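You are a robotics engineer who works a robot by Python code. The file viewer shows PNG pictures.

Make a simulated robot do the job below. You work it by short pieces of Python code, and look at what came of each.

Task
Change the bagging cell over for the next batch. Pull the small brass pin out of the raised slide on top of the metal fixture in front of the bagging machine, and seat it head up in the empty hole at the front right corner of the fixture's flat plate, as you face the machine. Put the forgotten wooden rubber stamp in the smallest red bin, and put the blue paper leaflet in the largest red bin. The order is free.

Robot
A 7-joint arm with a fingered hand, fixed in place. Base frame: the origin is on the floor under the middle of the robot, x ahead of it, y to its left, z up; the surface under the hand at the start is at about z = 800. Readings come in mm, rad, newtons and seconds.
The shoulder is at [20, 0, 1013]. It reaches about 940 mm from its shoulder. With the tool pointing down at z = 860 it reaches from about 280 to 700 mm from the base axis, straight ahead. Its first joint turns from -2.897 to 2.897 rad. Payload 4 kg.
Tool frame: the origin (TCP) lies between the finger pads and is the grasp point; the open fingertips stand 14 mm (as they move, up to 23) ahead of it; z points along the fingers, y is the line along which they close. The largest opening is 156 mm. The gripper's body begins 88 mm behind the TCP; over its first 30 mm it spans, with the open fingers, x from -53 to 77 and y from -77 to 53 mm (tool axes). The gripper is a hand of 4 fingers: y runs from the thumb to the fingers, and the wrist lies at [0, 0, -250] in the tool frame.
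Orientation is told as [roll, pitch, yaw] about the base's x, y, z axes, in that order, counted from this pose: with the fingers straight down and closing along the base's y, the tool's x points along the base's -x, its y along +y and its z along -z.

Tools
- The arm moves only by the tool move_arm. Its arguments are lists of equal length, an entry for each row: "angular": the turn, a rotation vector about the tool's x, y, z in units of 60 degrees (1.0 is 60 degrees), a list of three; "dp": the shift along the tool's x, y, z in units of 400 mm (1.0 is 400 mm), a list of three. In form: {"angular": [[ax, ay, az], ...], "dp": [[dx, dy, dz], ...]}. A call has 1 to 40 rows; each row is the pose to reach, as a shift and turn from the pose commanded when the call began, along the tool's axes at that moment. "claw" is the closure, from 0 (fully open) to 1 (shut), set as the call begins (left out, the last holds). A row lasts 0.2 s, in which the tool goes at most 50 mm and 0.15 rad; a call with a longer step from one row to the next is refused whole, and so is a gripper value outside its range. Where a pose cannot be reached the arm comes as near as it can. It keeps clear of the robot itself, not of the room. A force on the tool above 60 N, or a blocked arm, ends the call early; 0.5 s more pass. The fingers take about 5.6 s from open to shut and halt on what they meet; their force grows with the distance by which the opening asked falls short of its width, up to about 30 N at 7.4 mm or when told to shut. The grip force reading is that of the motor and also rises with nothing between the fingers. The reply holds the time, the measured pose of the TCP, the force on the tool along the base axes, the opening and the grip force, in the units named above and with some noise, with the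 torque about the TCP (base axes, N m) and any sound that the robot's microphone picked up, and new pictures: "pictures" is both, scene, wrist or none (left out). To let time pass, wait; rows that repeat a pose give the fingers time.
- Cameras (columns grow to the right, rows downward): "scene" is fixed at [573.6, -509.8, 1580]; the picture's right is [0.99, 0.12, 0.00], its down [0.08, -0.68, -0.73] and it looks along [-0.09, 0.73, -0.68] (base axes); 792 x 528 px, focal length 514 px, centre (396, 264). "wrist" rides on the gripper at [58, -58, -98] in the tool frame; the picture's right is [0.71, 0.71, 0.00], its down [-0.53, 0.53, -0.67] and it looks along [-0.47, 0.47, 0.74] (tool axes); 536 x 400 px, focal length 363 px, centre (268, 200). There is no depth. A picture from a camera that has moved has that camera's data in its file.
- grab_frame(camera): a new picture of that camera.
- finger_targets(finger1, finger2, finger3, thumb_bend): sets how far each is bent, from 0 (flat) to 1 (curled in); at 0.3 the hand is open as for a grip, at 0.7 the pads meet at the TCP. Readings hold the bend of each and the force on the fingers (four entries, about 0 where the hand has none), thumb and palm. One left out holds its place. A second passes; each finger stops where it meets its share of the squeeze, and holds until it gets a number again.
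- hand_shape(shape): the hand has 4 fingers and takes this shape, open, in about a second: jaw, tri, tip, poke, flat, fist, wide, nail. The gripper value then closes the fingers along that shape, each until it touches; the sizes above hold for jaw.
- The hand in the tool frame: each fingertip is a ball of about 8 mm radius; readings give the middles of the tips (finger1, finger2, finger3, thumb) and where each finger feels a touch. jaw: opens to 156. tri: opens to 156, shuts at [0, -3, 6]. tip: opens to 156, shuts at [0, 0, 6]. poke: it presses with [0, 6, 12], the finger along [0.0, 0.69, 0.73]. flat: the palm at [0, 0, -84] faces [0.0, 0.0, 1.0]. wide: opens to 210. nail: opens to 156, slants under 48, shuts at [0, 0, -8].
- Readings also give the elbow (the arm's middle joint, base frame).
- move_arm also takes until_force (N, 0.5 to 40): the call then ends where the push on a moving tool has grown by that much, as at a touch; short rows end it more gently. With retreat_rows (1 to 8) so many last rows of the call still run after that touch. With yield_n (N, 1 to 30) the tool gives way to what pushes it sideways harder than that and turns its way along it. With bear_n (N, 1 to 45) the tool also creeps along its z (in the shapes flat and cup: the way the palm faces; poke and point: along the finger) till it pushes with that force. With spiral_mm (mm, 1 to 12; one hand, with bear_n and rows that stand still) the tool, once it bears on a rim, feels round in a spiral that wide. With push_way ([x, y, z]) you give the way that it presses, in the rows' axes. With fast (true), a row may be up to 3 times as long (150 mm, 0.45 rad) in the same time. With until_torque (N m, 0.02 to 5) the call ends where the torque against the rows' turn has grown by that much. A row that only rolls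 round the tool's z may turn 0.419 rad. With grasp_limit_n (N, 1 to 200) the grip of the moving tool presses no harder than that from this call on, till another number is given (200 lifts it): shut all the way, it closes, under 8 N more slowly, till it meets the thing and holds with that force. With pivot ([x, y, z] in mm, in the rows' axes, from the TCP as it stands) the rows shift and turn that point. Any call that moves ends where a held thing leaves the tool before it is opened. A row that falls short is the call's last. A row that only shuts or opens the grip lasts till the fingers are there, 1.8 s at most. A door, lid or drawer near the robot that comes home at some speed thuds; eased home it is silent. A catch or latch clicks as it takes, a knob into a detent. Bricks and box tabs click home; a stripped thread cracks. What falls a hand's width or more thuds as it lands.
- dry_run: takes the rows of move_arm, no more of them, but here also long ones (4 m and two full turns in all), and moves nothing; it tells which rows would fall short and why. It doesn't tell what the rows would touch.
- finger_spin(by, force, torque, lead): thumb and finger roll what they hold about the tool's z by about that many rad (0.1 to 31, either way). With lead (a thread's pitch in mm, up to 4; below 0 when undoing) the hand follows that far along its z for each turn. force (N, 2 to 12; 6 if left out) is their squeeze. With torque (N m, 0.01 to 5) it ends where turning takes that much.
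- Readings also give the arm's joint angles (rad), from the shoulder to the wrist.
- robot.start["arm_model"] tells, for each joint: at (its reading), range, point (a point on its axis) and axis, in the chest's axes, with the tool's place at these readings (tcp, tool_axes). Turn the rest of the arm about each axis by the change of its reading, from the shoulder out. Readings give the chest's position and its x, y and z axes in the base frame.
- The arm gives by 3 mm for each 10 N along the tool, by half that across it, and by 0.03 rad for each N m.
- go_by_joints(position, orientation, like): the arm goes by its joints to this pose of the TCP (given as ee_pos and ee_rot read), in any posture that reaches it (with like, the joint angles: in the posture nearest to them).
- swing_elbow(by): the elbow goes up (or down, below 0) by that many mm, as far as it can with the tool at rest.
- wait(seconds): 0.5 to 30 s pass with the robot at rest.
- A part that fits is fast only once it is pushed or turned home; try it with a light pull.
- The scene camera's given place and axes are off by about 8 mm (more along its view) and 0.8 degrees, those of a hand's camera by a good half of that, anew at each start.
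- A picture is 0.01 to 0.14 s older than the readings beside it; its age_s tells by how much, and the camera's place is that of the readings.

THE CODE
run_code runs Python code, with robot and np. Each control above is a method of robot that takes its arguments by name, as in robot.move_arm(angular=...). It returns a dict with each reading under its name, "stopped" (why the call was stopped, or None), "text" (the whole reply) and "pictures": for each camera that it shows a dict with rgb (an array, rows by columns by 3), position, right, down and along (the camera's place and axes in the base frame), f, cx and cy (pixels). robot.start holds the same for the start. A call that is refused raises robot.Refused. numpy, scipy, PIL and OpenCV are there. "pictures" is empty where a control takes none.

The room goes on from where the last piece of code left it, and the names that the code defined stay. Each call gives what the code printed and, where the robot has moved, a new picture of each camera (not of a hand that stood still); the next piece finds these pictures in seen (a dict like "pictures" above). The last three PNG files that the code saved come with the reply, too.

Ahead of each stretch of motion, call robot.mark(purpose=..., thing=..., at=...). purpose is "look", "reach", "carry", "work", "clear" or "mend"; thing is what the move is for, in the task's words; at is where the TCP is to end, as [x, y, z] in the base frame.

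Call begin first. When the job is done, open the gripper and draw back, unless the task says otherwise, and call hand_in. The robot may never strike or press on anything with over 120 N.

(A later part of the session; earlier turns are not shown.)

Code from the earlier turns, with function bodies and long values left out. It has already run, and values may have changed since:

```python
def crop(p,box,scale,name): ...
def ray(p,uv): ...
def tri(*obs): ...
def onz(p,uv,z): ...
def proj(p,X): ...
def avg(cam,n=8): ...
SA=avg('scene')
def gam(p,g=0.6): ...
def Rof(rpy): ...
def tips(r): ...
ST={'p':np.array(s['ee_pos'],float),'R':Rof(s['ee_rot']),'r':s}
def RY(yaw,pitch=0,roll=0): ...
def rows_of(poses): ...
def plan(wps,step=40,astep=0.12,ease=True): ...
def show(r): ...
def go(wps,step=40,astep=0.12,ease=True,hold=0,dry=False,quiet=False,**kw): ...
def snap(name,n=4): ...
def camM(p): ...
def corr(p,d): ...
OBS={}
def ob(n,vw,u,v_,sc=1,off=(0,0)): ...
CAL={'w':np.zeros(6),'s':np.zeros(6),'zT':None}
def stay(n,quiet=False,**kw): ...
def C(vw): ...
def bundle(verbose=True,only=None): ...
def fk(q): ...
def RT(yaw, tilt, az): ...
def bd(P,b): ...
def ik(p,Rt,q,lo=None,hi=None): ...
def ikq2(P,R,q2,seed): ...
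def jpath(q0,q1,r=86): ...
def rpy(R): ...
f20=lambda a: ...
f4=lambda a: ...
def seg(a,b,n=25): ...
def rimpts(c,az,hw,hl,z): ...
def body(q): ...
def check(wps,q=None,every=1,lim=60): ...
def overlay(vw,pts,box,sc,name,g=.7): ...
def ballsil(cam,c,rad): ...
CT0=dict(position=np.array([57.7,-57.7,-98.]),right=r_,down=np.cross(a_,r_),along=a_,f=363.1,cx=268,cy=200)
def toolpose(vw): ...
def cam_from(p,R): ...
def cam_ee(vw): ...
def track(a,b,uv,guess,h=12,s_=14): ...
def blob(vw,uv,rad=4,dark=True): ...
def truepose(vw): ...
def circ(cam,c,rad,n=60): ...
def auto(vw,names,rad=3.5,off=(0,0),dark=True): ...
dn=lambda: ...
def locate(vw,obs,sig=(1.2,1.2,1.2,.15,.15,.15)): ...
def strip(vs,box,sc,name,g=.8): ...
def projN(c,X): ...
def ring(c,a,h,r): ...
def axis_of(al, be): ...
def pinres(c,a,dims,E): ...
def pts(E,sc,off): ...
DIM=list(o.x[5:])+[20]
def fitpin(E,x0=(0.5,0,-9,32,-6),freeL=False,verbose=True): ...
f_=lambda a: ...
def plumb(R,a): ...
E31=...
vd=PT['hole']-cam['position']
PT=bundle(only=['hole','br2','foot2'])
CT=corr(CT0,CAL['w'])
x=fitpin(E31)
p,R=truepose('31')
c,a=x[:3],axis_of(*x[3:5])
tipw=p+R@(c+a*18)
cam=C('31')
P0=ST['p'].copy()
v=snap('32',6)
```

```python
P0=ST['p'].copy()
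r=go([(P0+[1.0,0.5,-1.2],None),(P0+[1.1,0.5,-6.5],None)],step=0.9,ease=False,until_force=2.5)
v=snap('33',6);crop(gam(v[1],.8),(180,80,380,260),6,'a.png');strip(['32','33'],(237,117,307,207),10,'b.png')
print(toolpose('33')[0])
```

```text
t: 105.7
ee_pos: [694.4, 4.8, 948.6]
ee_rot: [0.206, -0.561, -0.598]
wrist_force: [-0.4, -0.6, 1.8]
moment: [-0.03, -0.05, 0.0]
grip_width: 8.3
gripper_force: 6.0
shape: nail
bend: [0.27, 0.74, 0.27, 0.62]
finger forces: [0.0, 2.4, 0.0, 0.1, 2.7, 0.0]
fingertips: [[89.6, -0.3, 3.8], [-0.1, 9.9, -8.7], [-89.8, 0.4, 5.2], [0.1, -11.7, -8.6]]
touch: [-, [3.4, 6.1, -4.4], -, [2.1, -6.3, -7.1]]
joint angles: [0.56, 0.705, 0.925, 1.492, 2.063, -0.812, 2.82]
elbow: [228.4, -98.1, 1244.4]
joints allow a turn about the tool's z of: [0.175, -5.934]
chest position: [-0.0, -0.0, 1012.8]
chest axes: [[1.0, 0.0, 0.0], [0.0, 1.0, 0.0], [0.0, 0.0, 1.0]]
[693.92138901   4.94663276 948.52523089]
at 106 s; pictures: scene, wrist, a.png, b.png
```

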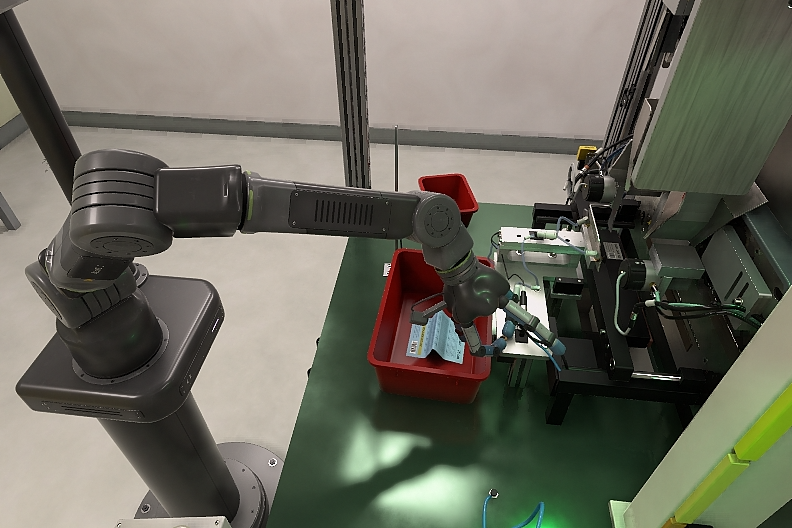

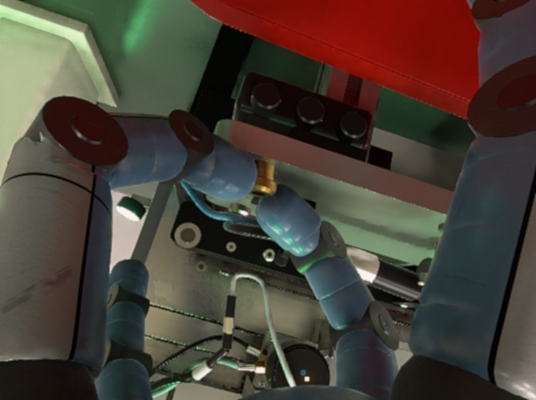

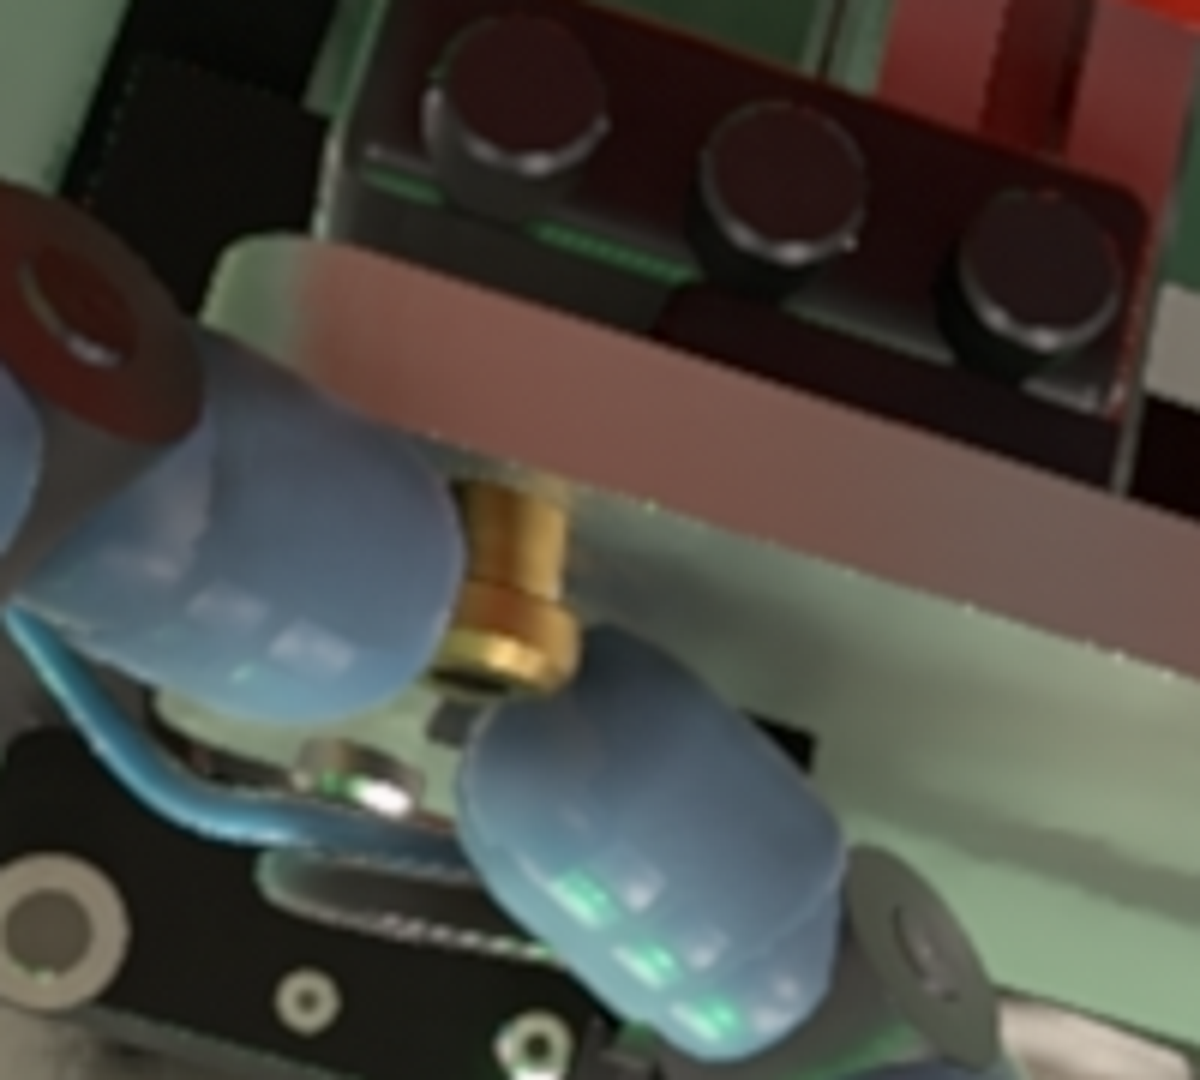

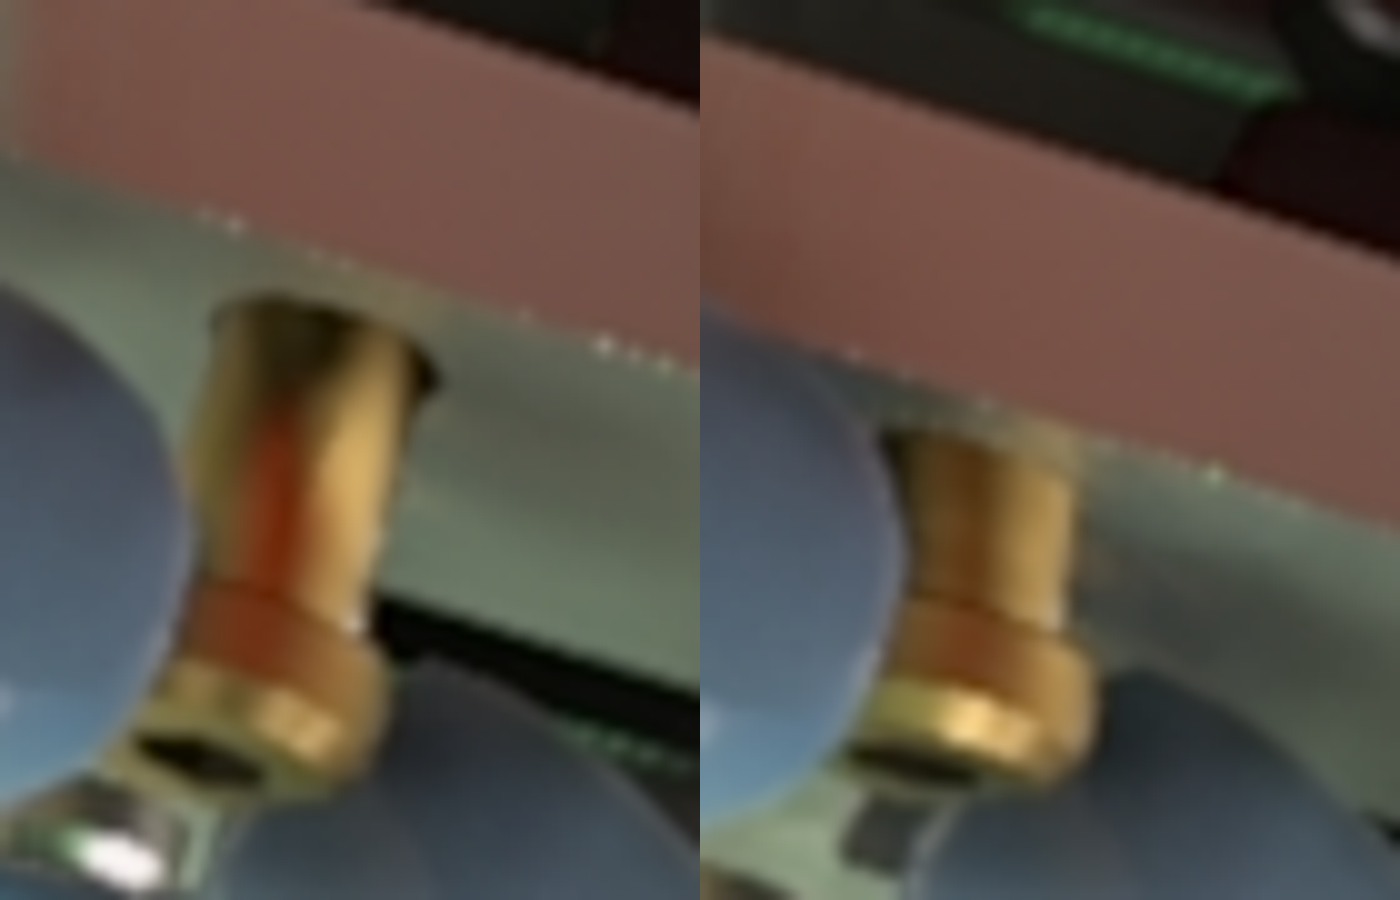

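```python
robot.mark(purpose='clear',thing='small brass pin',at=[690,4,975])
r=stay(2,claw=0.85)
v=snap('34',6)
r=go([(ST['p']+[-1,-0.5,22],None)],step=8)
v=snap('35',6);crop(gam(v[1],.8),(200,40,380,220),6,'a.png');strip(['33','34'],(237,117,307,207),10,'b.png');crop(gam(v[2]),(420,230,580,390),6,'c.png')
```

```text
t: 107.5
ee_pos: [694.5, 5.5, 950.3]
ee_rot: [0.202, -0.562, -0.599]
wrist_force: [-2.5, 0.7, 5.0]
mean force: [-0.48, 0.06, 2.06]
moment: [-0.05, 0.07, -0.03]
grip_width: 25.7
gripper_force: 0.1
shape: nail
bend: [0.07, 0.7, 0.05, 0.57]
finger forces: [0.0, 0.0, 0.0, 0.0, 4.7, 0.0]
fingertips: [[111.2, 0.1, -7.9], [1.1, 18.2, -8.4], [-113.6, 0.4, -10.3], [-0.1, -21.2, -8.1]]
touch: [-, -, -, [5.5, -20.1, -0.6]]
joint angles: [0.562, 0.703, 0.925, 1.491, 2.065, -0.815, 2.819]
elbow: [228.4, -98.1, 1244.4]
joints allow a turn about the tool's z of: [0.175, -5.934]
chest position: [-0.1, -0.0, 1012.8]
chest axes: [[1.0, 0.0, 0.0002], [0.0, 1.0, 0.0], [-0.0002, 0.0, 1.0]]
t: 109.0
ee_pos: [693.4, 3.9, 969.3]
ee_rot: [0.207, -0.562, -0.599]
wrist_force: [0.3, 0.0, -0.3]
moment: [0.02, -0.01, 0.0]
grip_width: 23.4
gripper_force: 0.1
shape: nail
bend: [0.02, 0.7, 0.04, 0.58]
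finger forces: [0.1, 0.0, 0.0, 0.0, 0.1, 0.1]
fingertips: [[114.8, -0.2, -10.6], [1.1, 18.2, -8.4], [-113.6, 0.4, -10.3], [0.5, -20.3, -8.4]]
joint angles: [0.576, 0.684, 0.949, 1.471, 2.1, -0.845, 2.78]
elbow: [224.3, -96.4, 1253.6]
joints allow a turn about the tool's z of: [0.524, -5.76]
chest position: [-0.0, -0.0, 1012.8]
chest axes: [[1.0, 0.0, 0.0], [0.0, 1.0, 0.0], [0.0, 0.0, 1.0]]
at 109 s; pictures: scene, wrist, a.png, b.png, c.png
```

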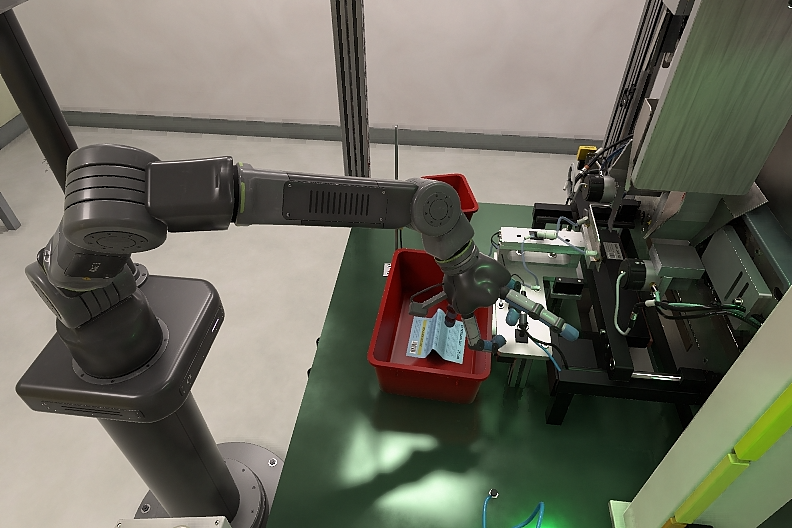

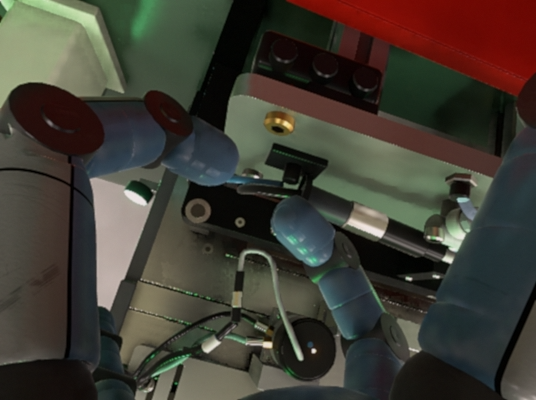

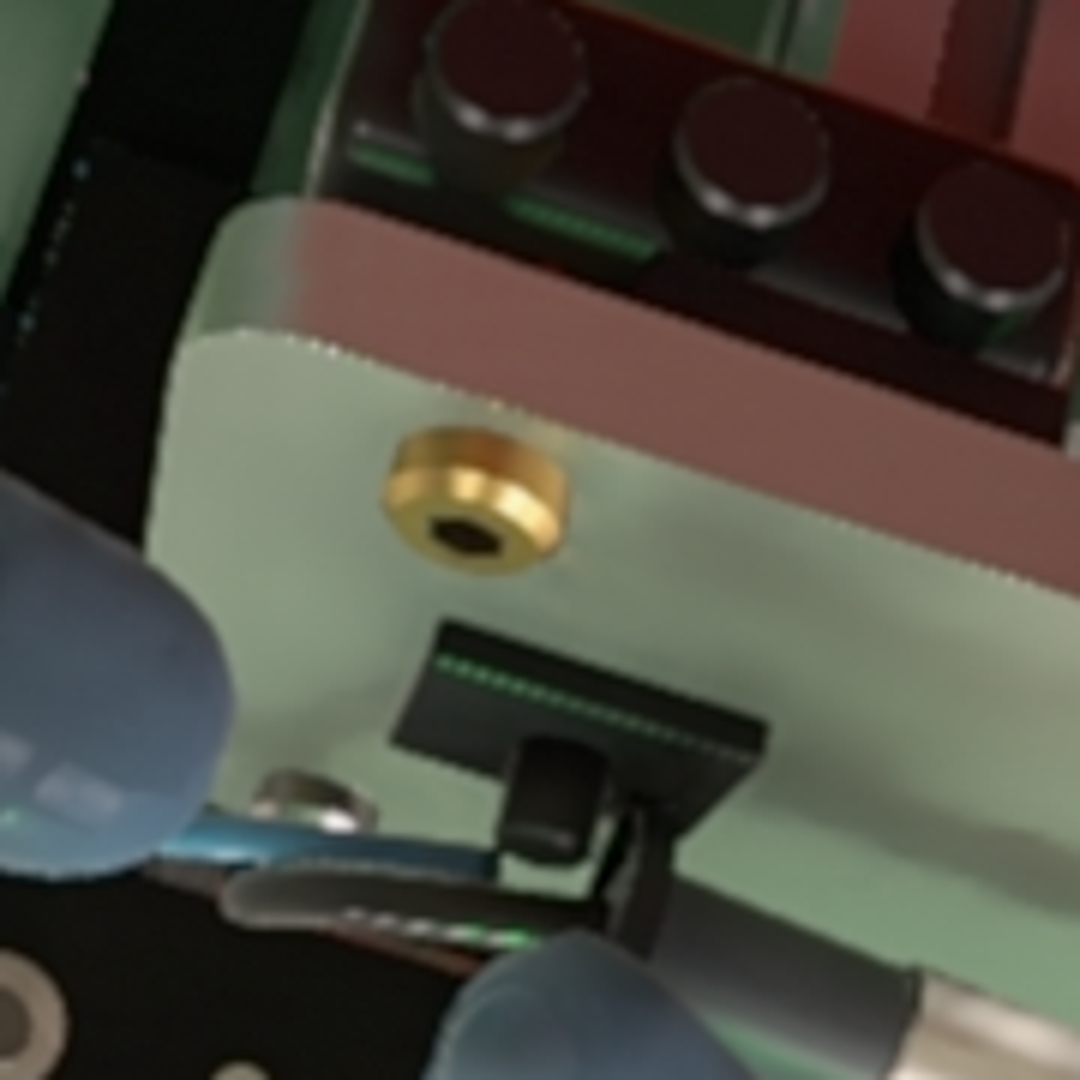

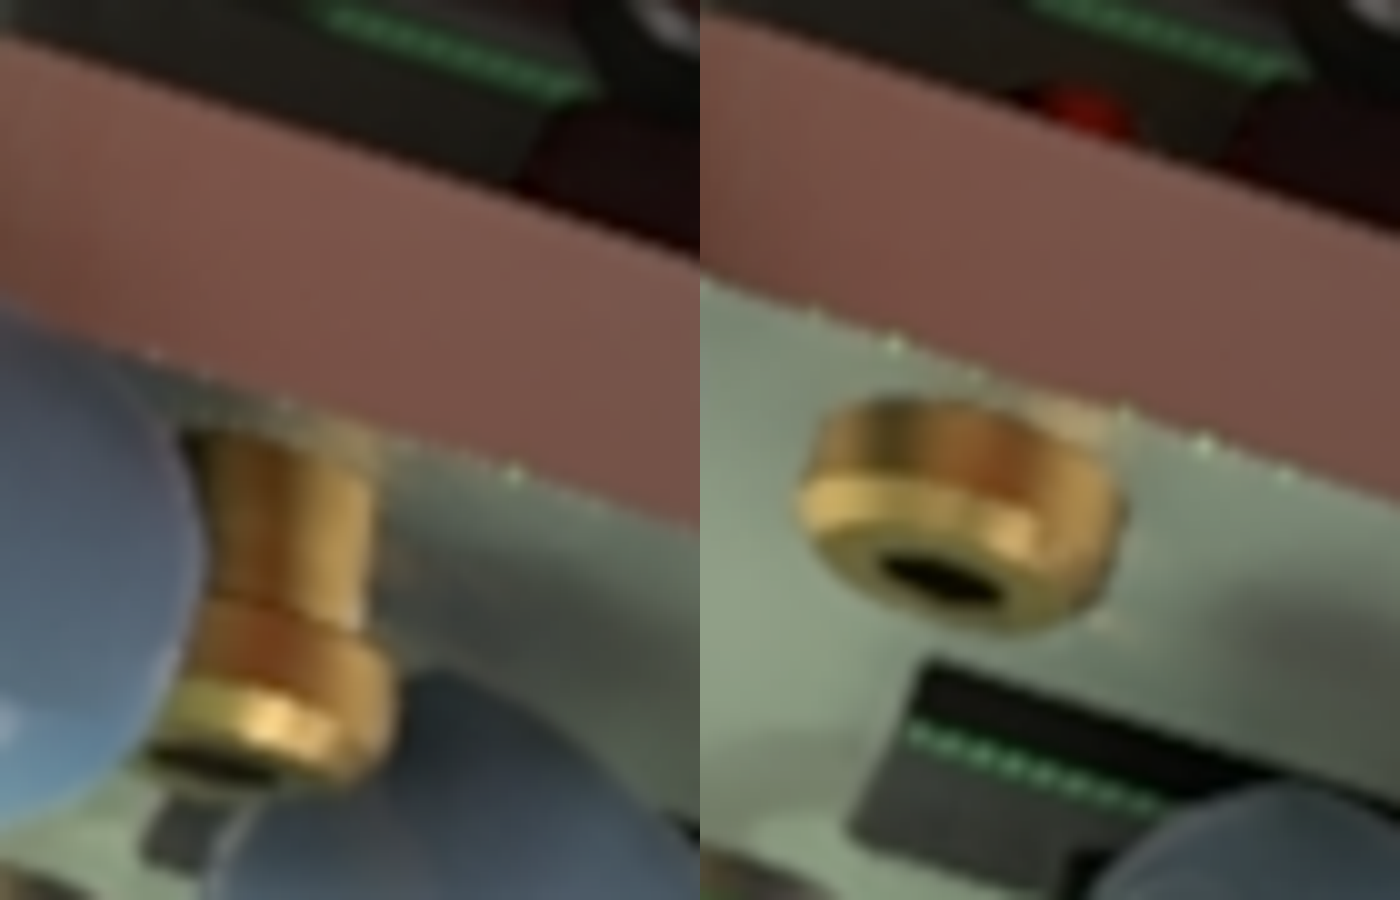

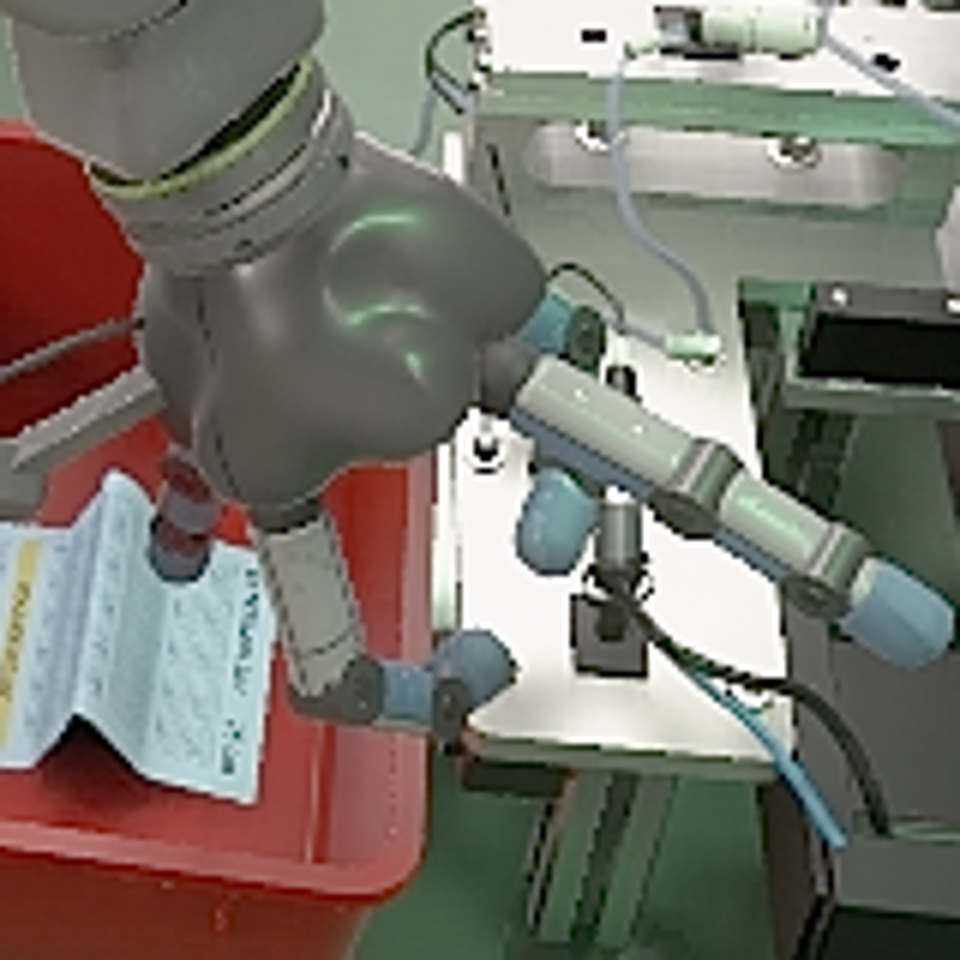

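```python
robot.mark(purpose='clear',thing='small brass pin',at=[500,-90,1130])
W=[((672,-2,1035),None),((590,-45,1100),RT(-22,26,-10)),((500,-90,1130),RT(-15,18,-10))]
d=go(W,dry=True)
if 'every row' in d['text']: r=go(W,claw=0.0,step=25)
v=snap('36',6);crop(gam(v[2],.75),(330,140,650,420),4,'a.png')
d=np.abs(v[2]['rgb']-SA['rgb']).mean(2);crop(np.clip(np.dstack([d]*3)*4,0,255),(330,140,650,420),3,'b.png')
```

```text
10 every row is in reach
fingertips at the last pose, as now bent (base frame): [[390.0, -62.0, 1106.0], [501.0, -72.0, 1139.0], [600.0, -119.0, 1177.0], [491.0, -110.0, 1138.0]]
t: 112.2
ee_pos: [501.5, -92.0, 1132.4]
ee_rot: [0.028, -0.315, -0.27]
wrist_force: [1.2, 0.5, 0.7]
moment: [0.02, -0.02, -0.02]
grip_width: 156.0
gripper_force: 0.0
shape: nail
bend: [0.02, 0.3, 0.04, 0.3]
finger forces: [0.0, 0.0, 0.0, 0.1, 0.0, 0.0]
fingertips: [[114.8, -0.2, -10.6], [0.2, 86.4, 5.9], [-113.6, 0.4, -10.3], [0.0, -85.8, 5.2]]
joint angles: [1.478, 0.501, 1.747, 1.555, 2.519, -1.379, 2.08]
elbow: [68.9, -146.1, 1299.9]
joints allow a turn about the tool's z of: [1.047, -5.411]
chest position: [-0.0, -0.0, 1012.8]
chest axes: [[1.0, 0.0, 0.0], [0.0, 1.0, 0.0], [0.0, 0.0, 1.0]]
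at 112 s; pictures: scene, wrist, a.png, b.png
```

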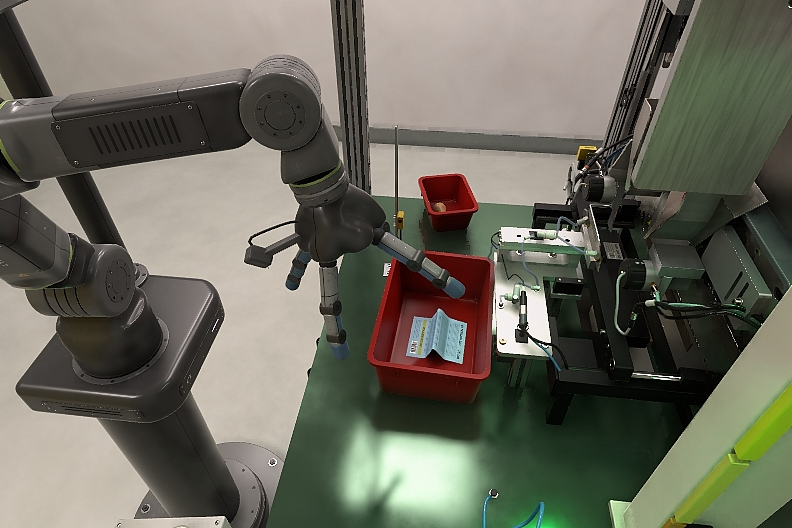

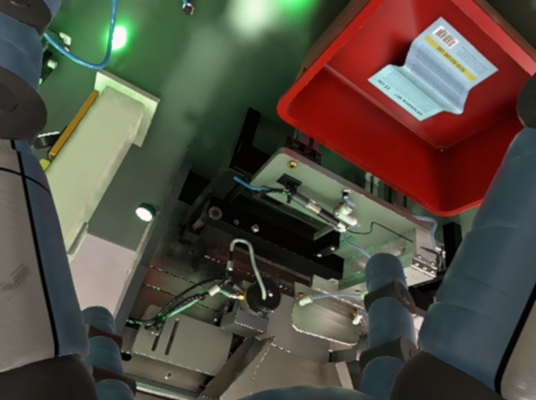

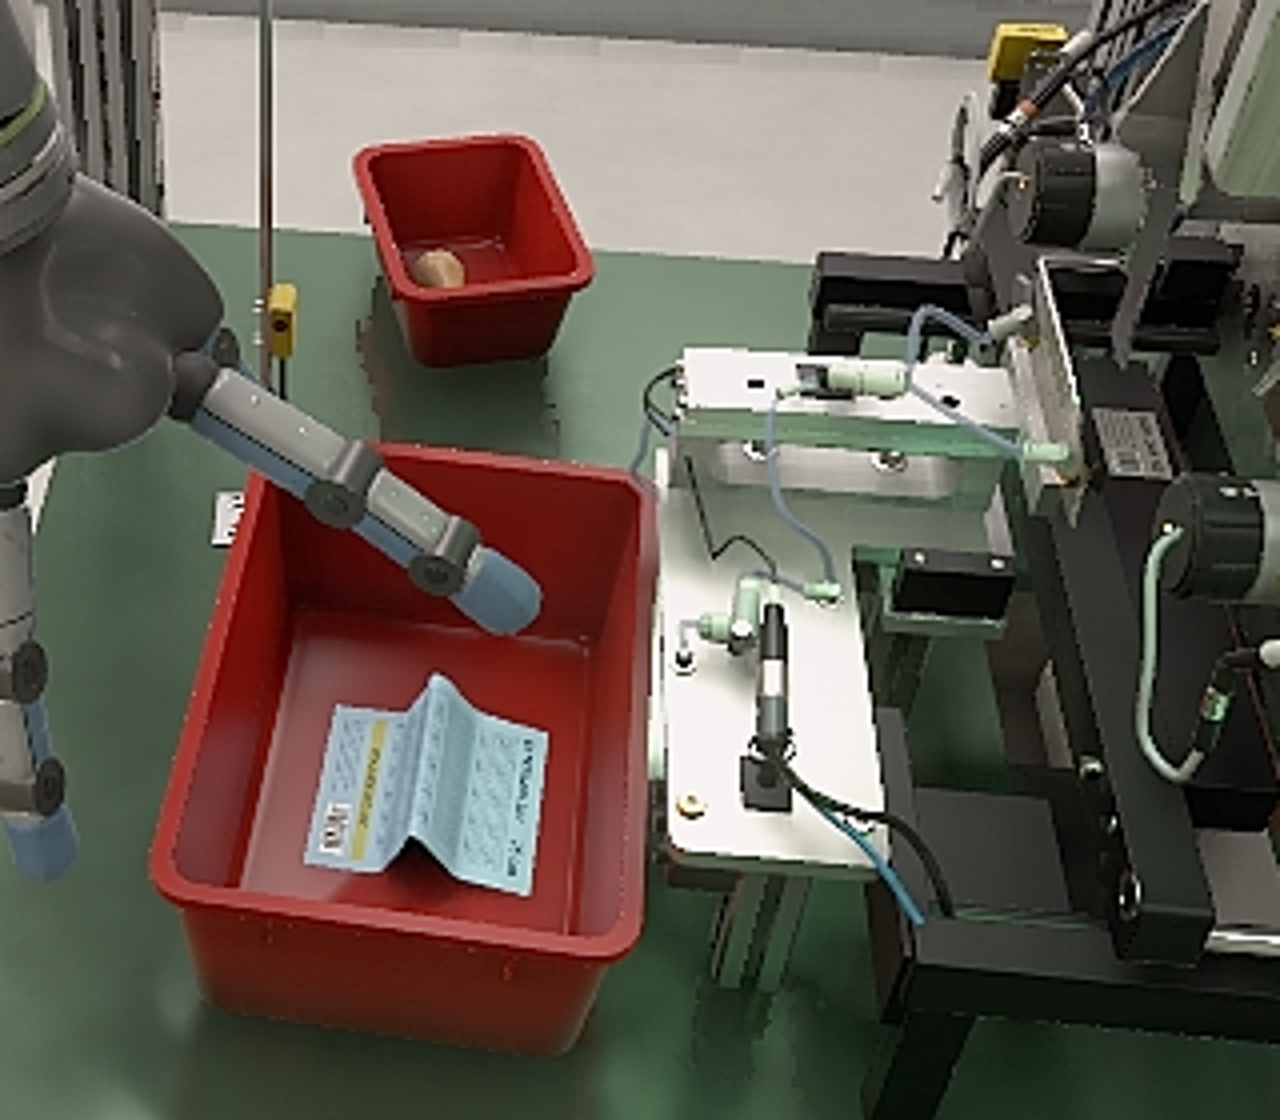

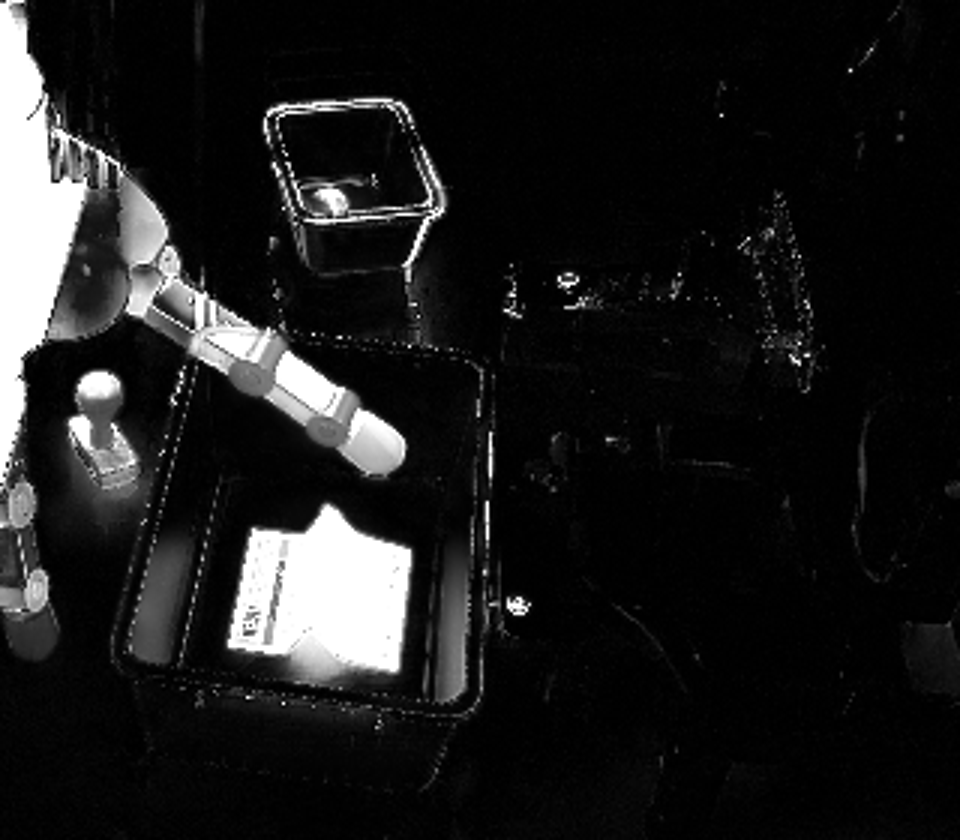

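Request:
hand_in()

```text
Handed in.
```

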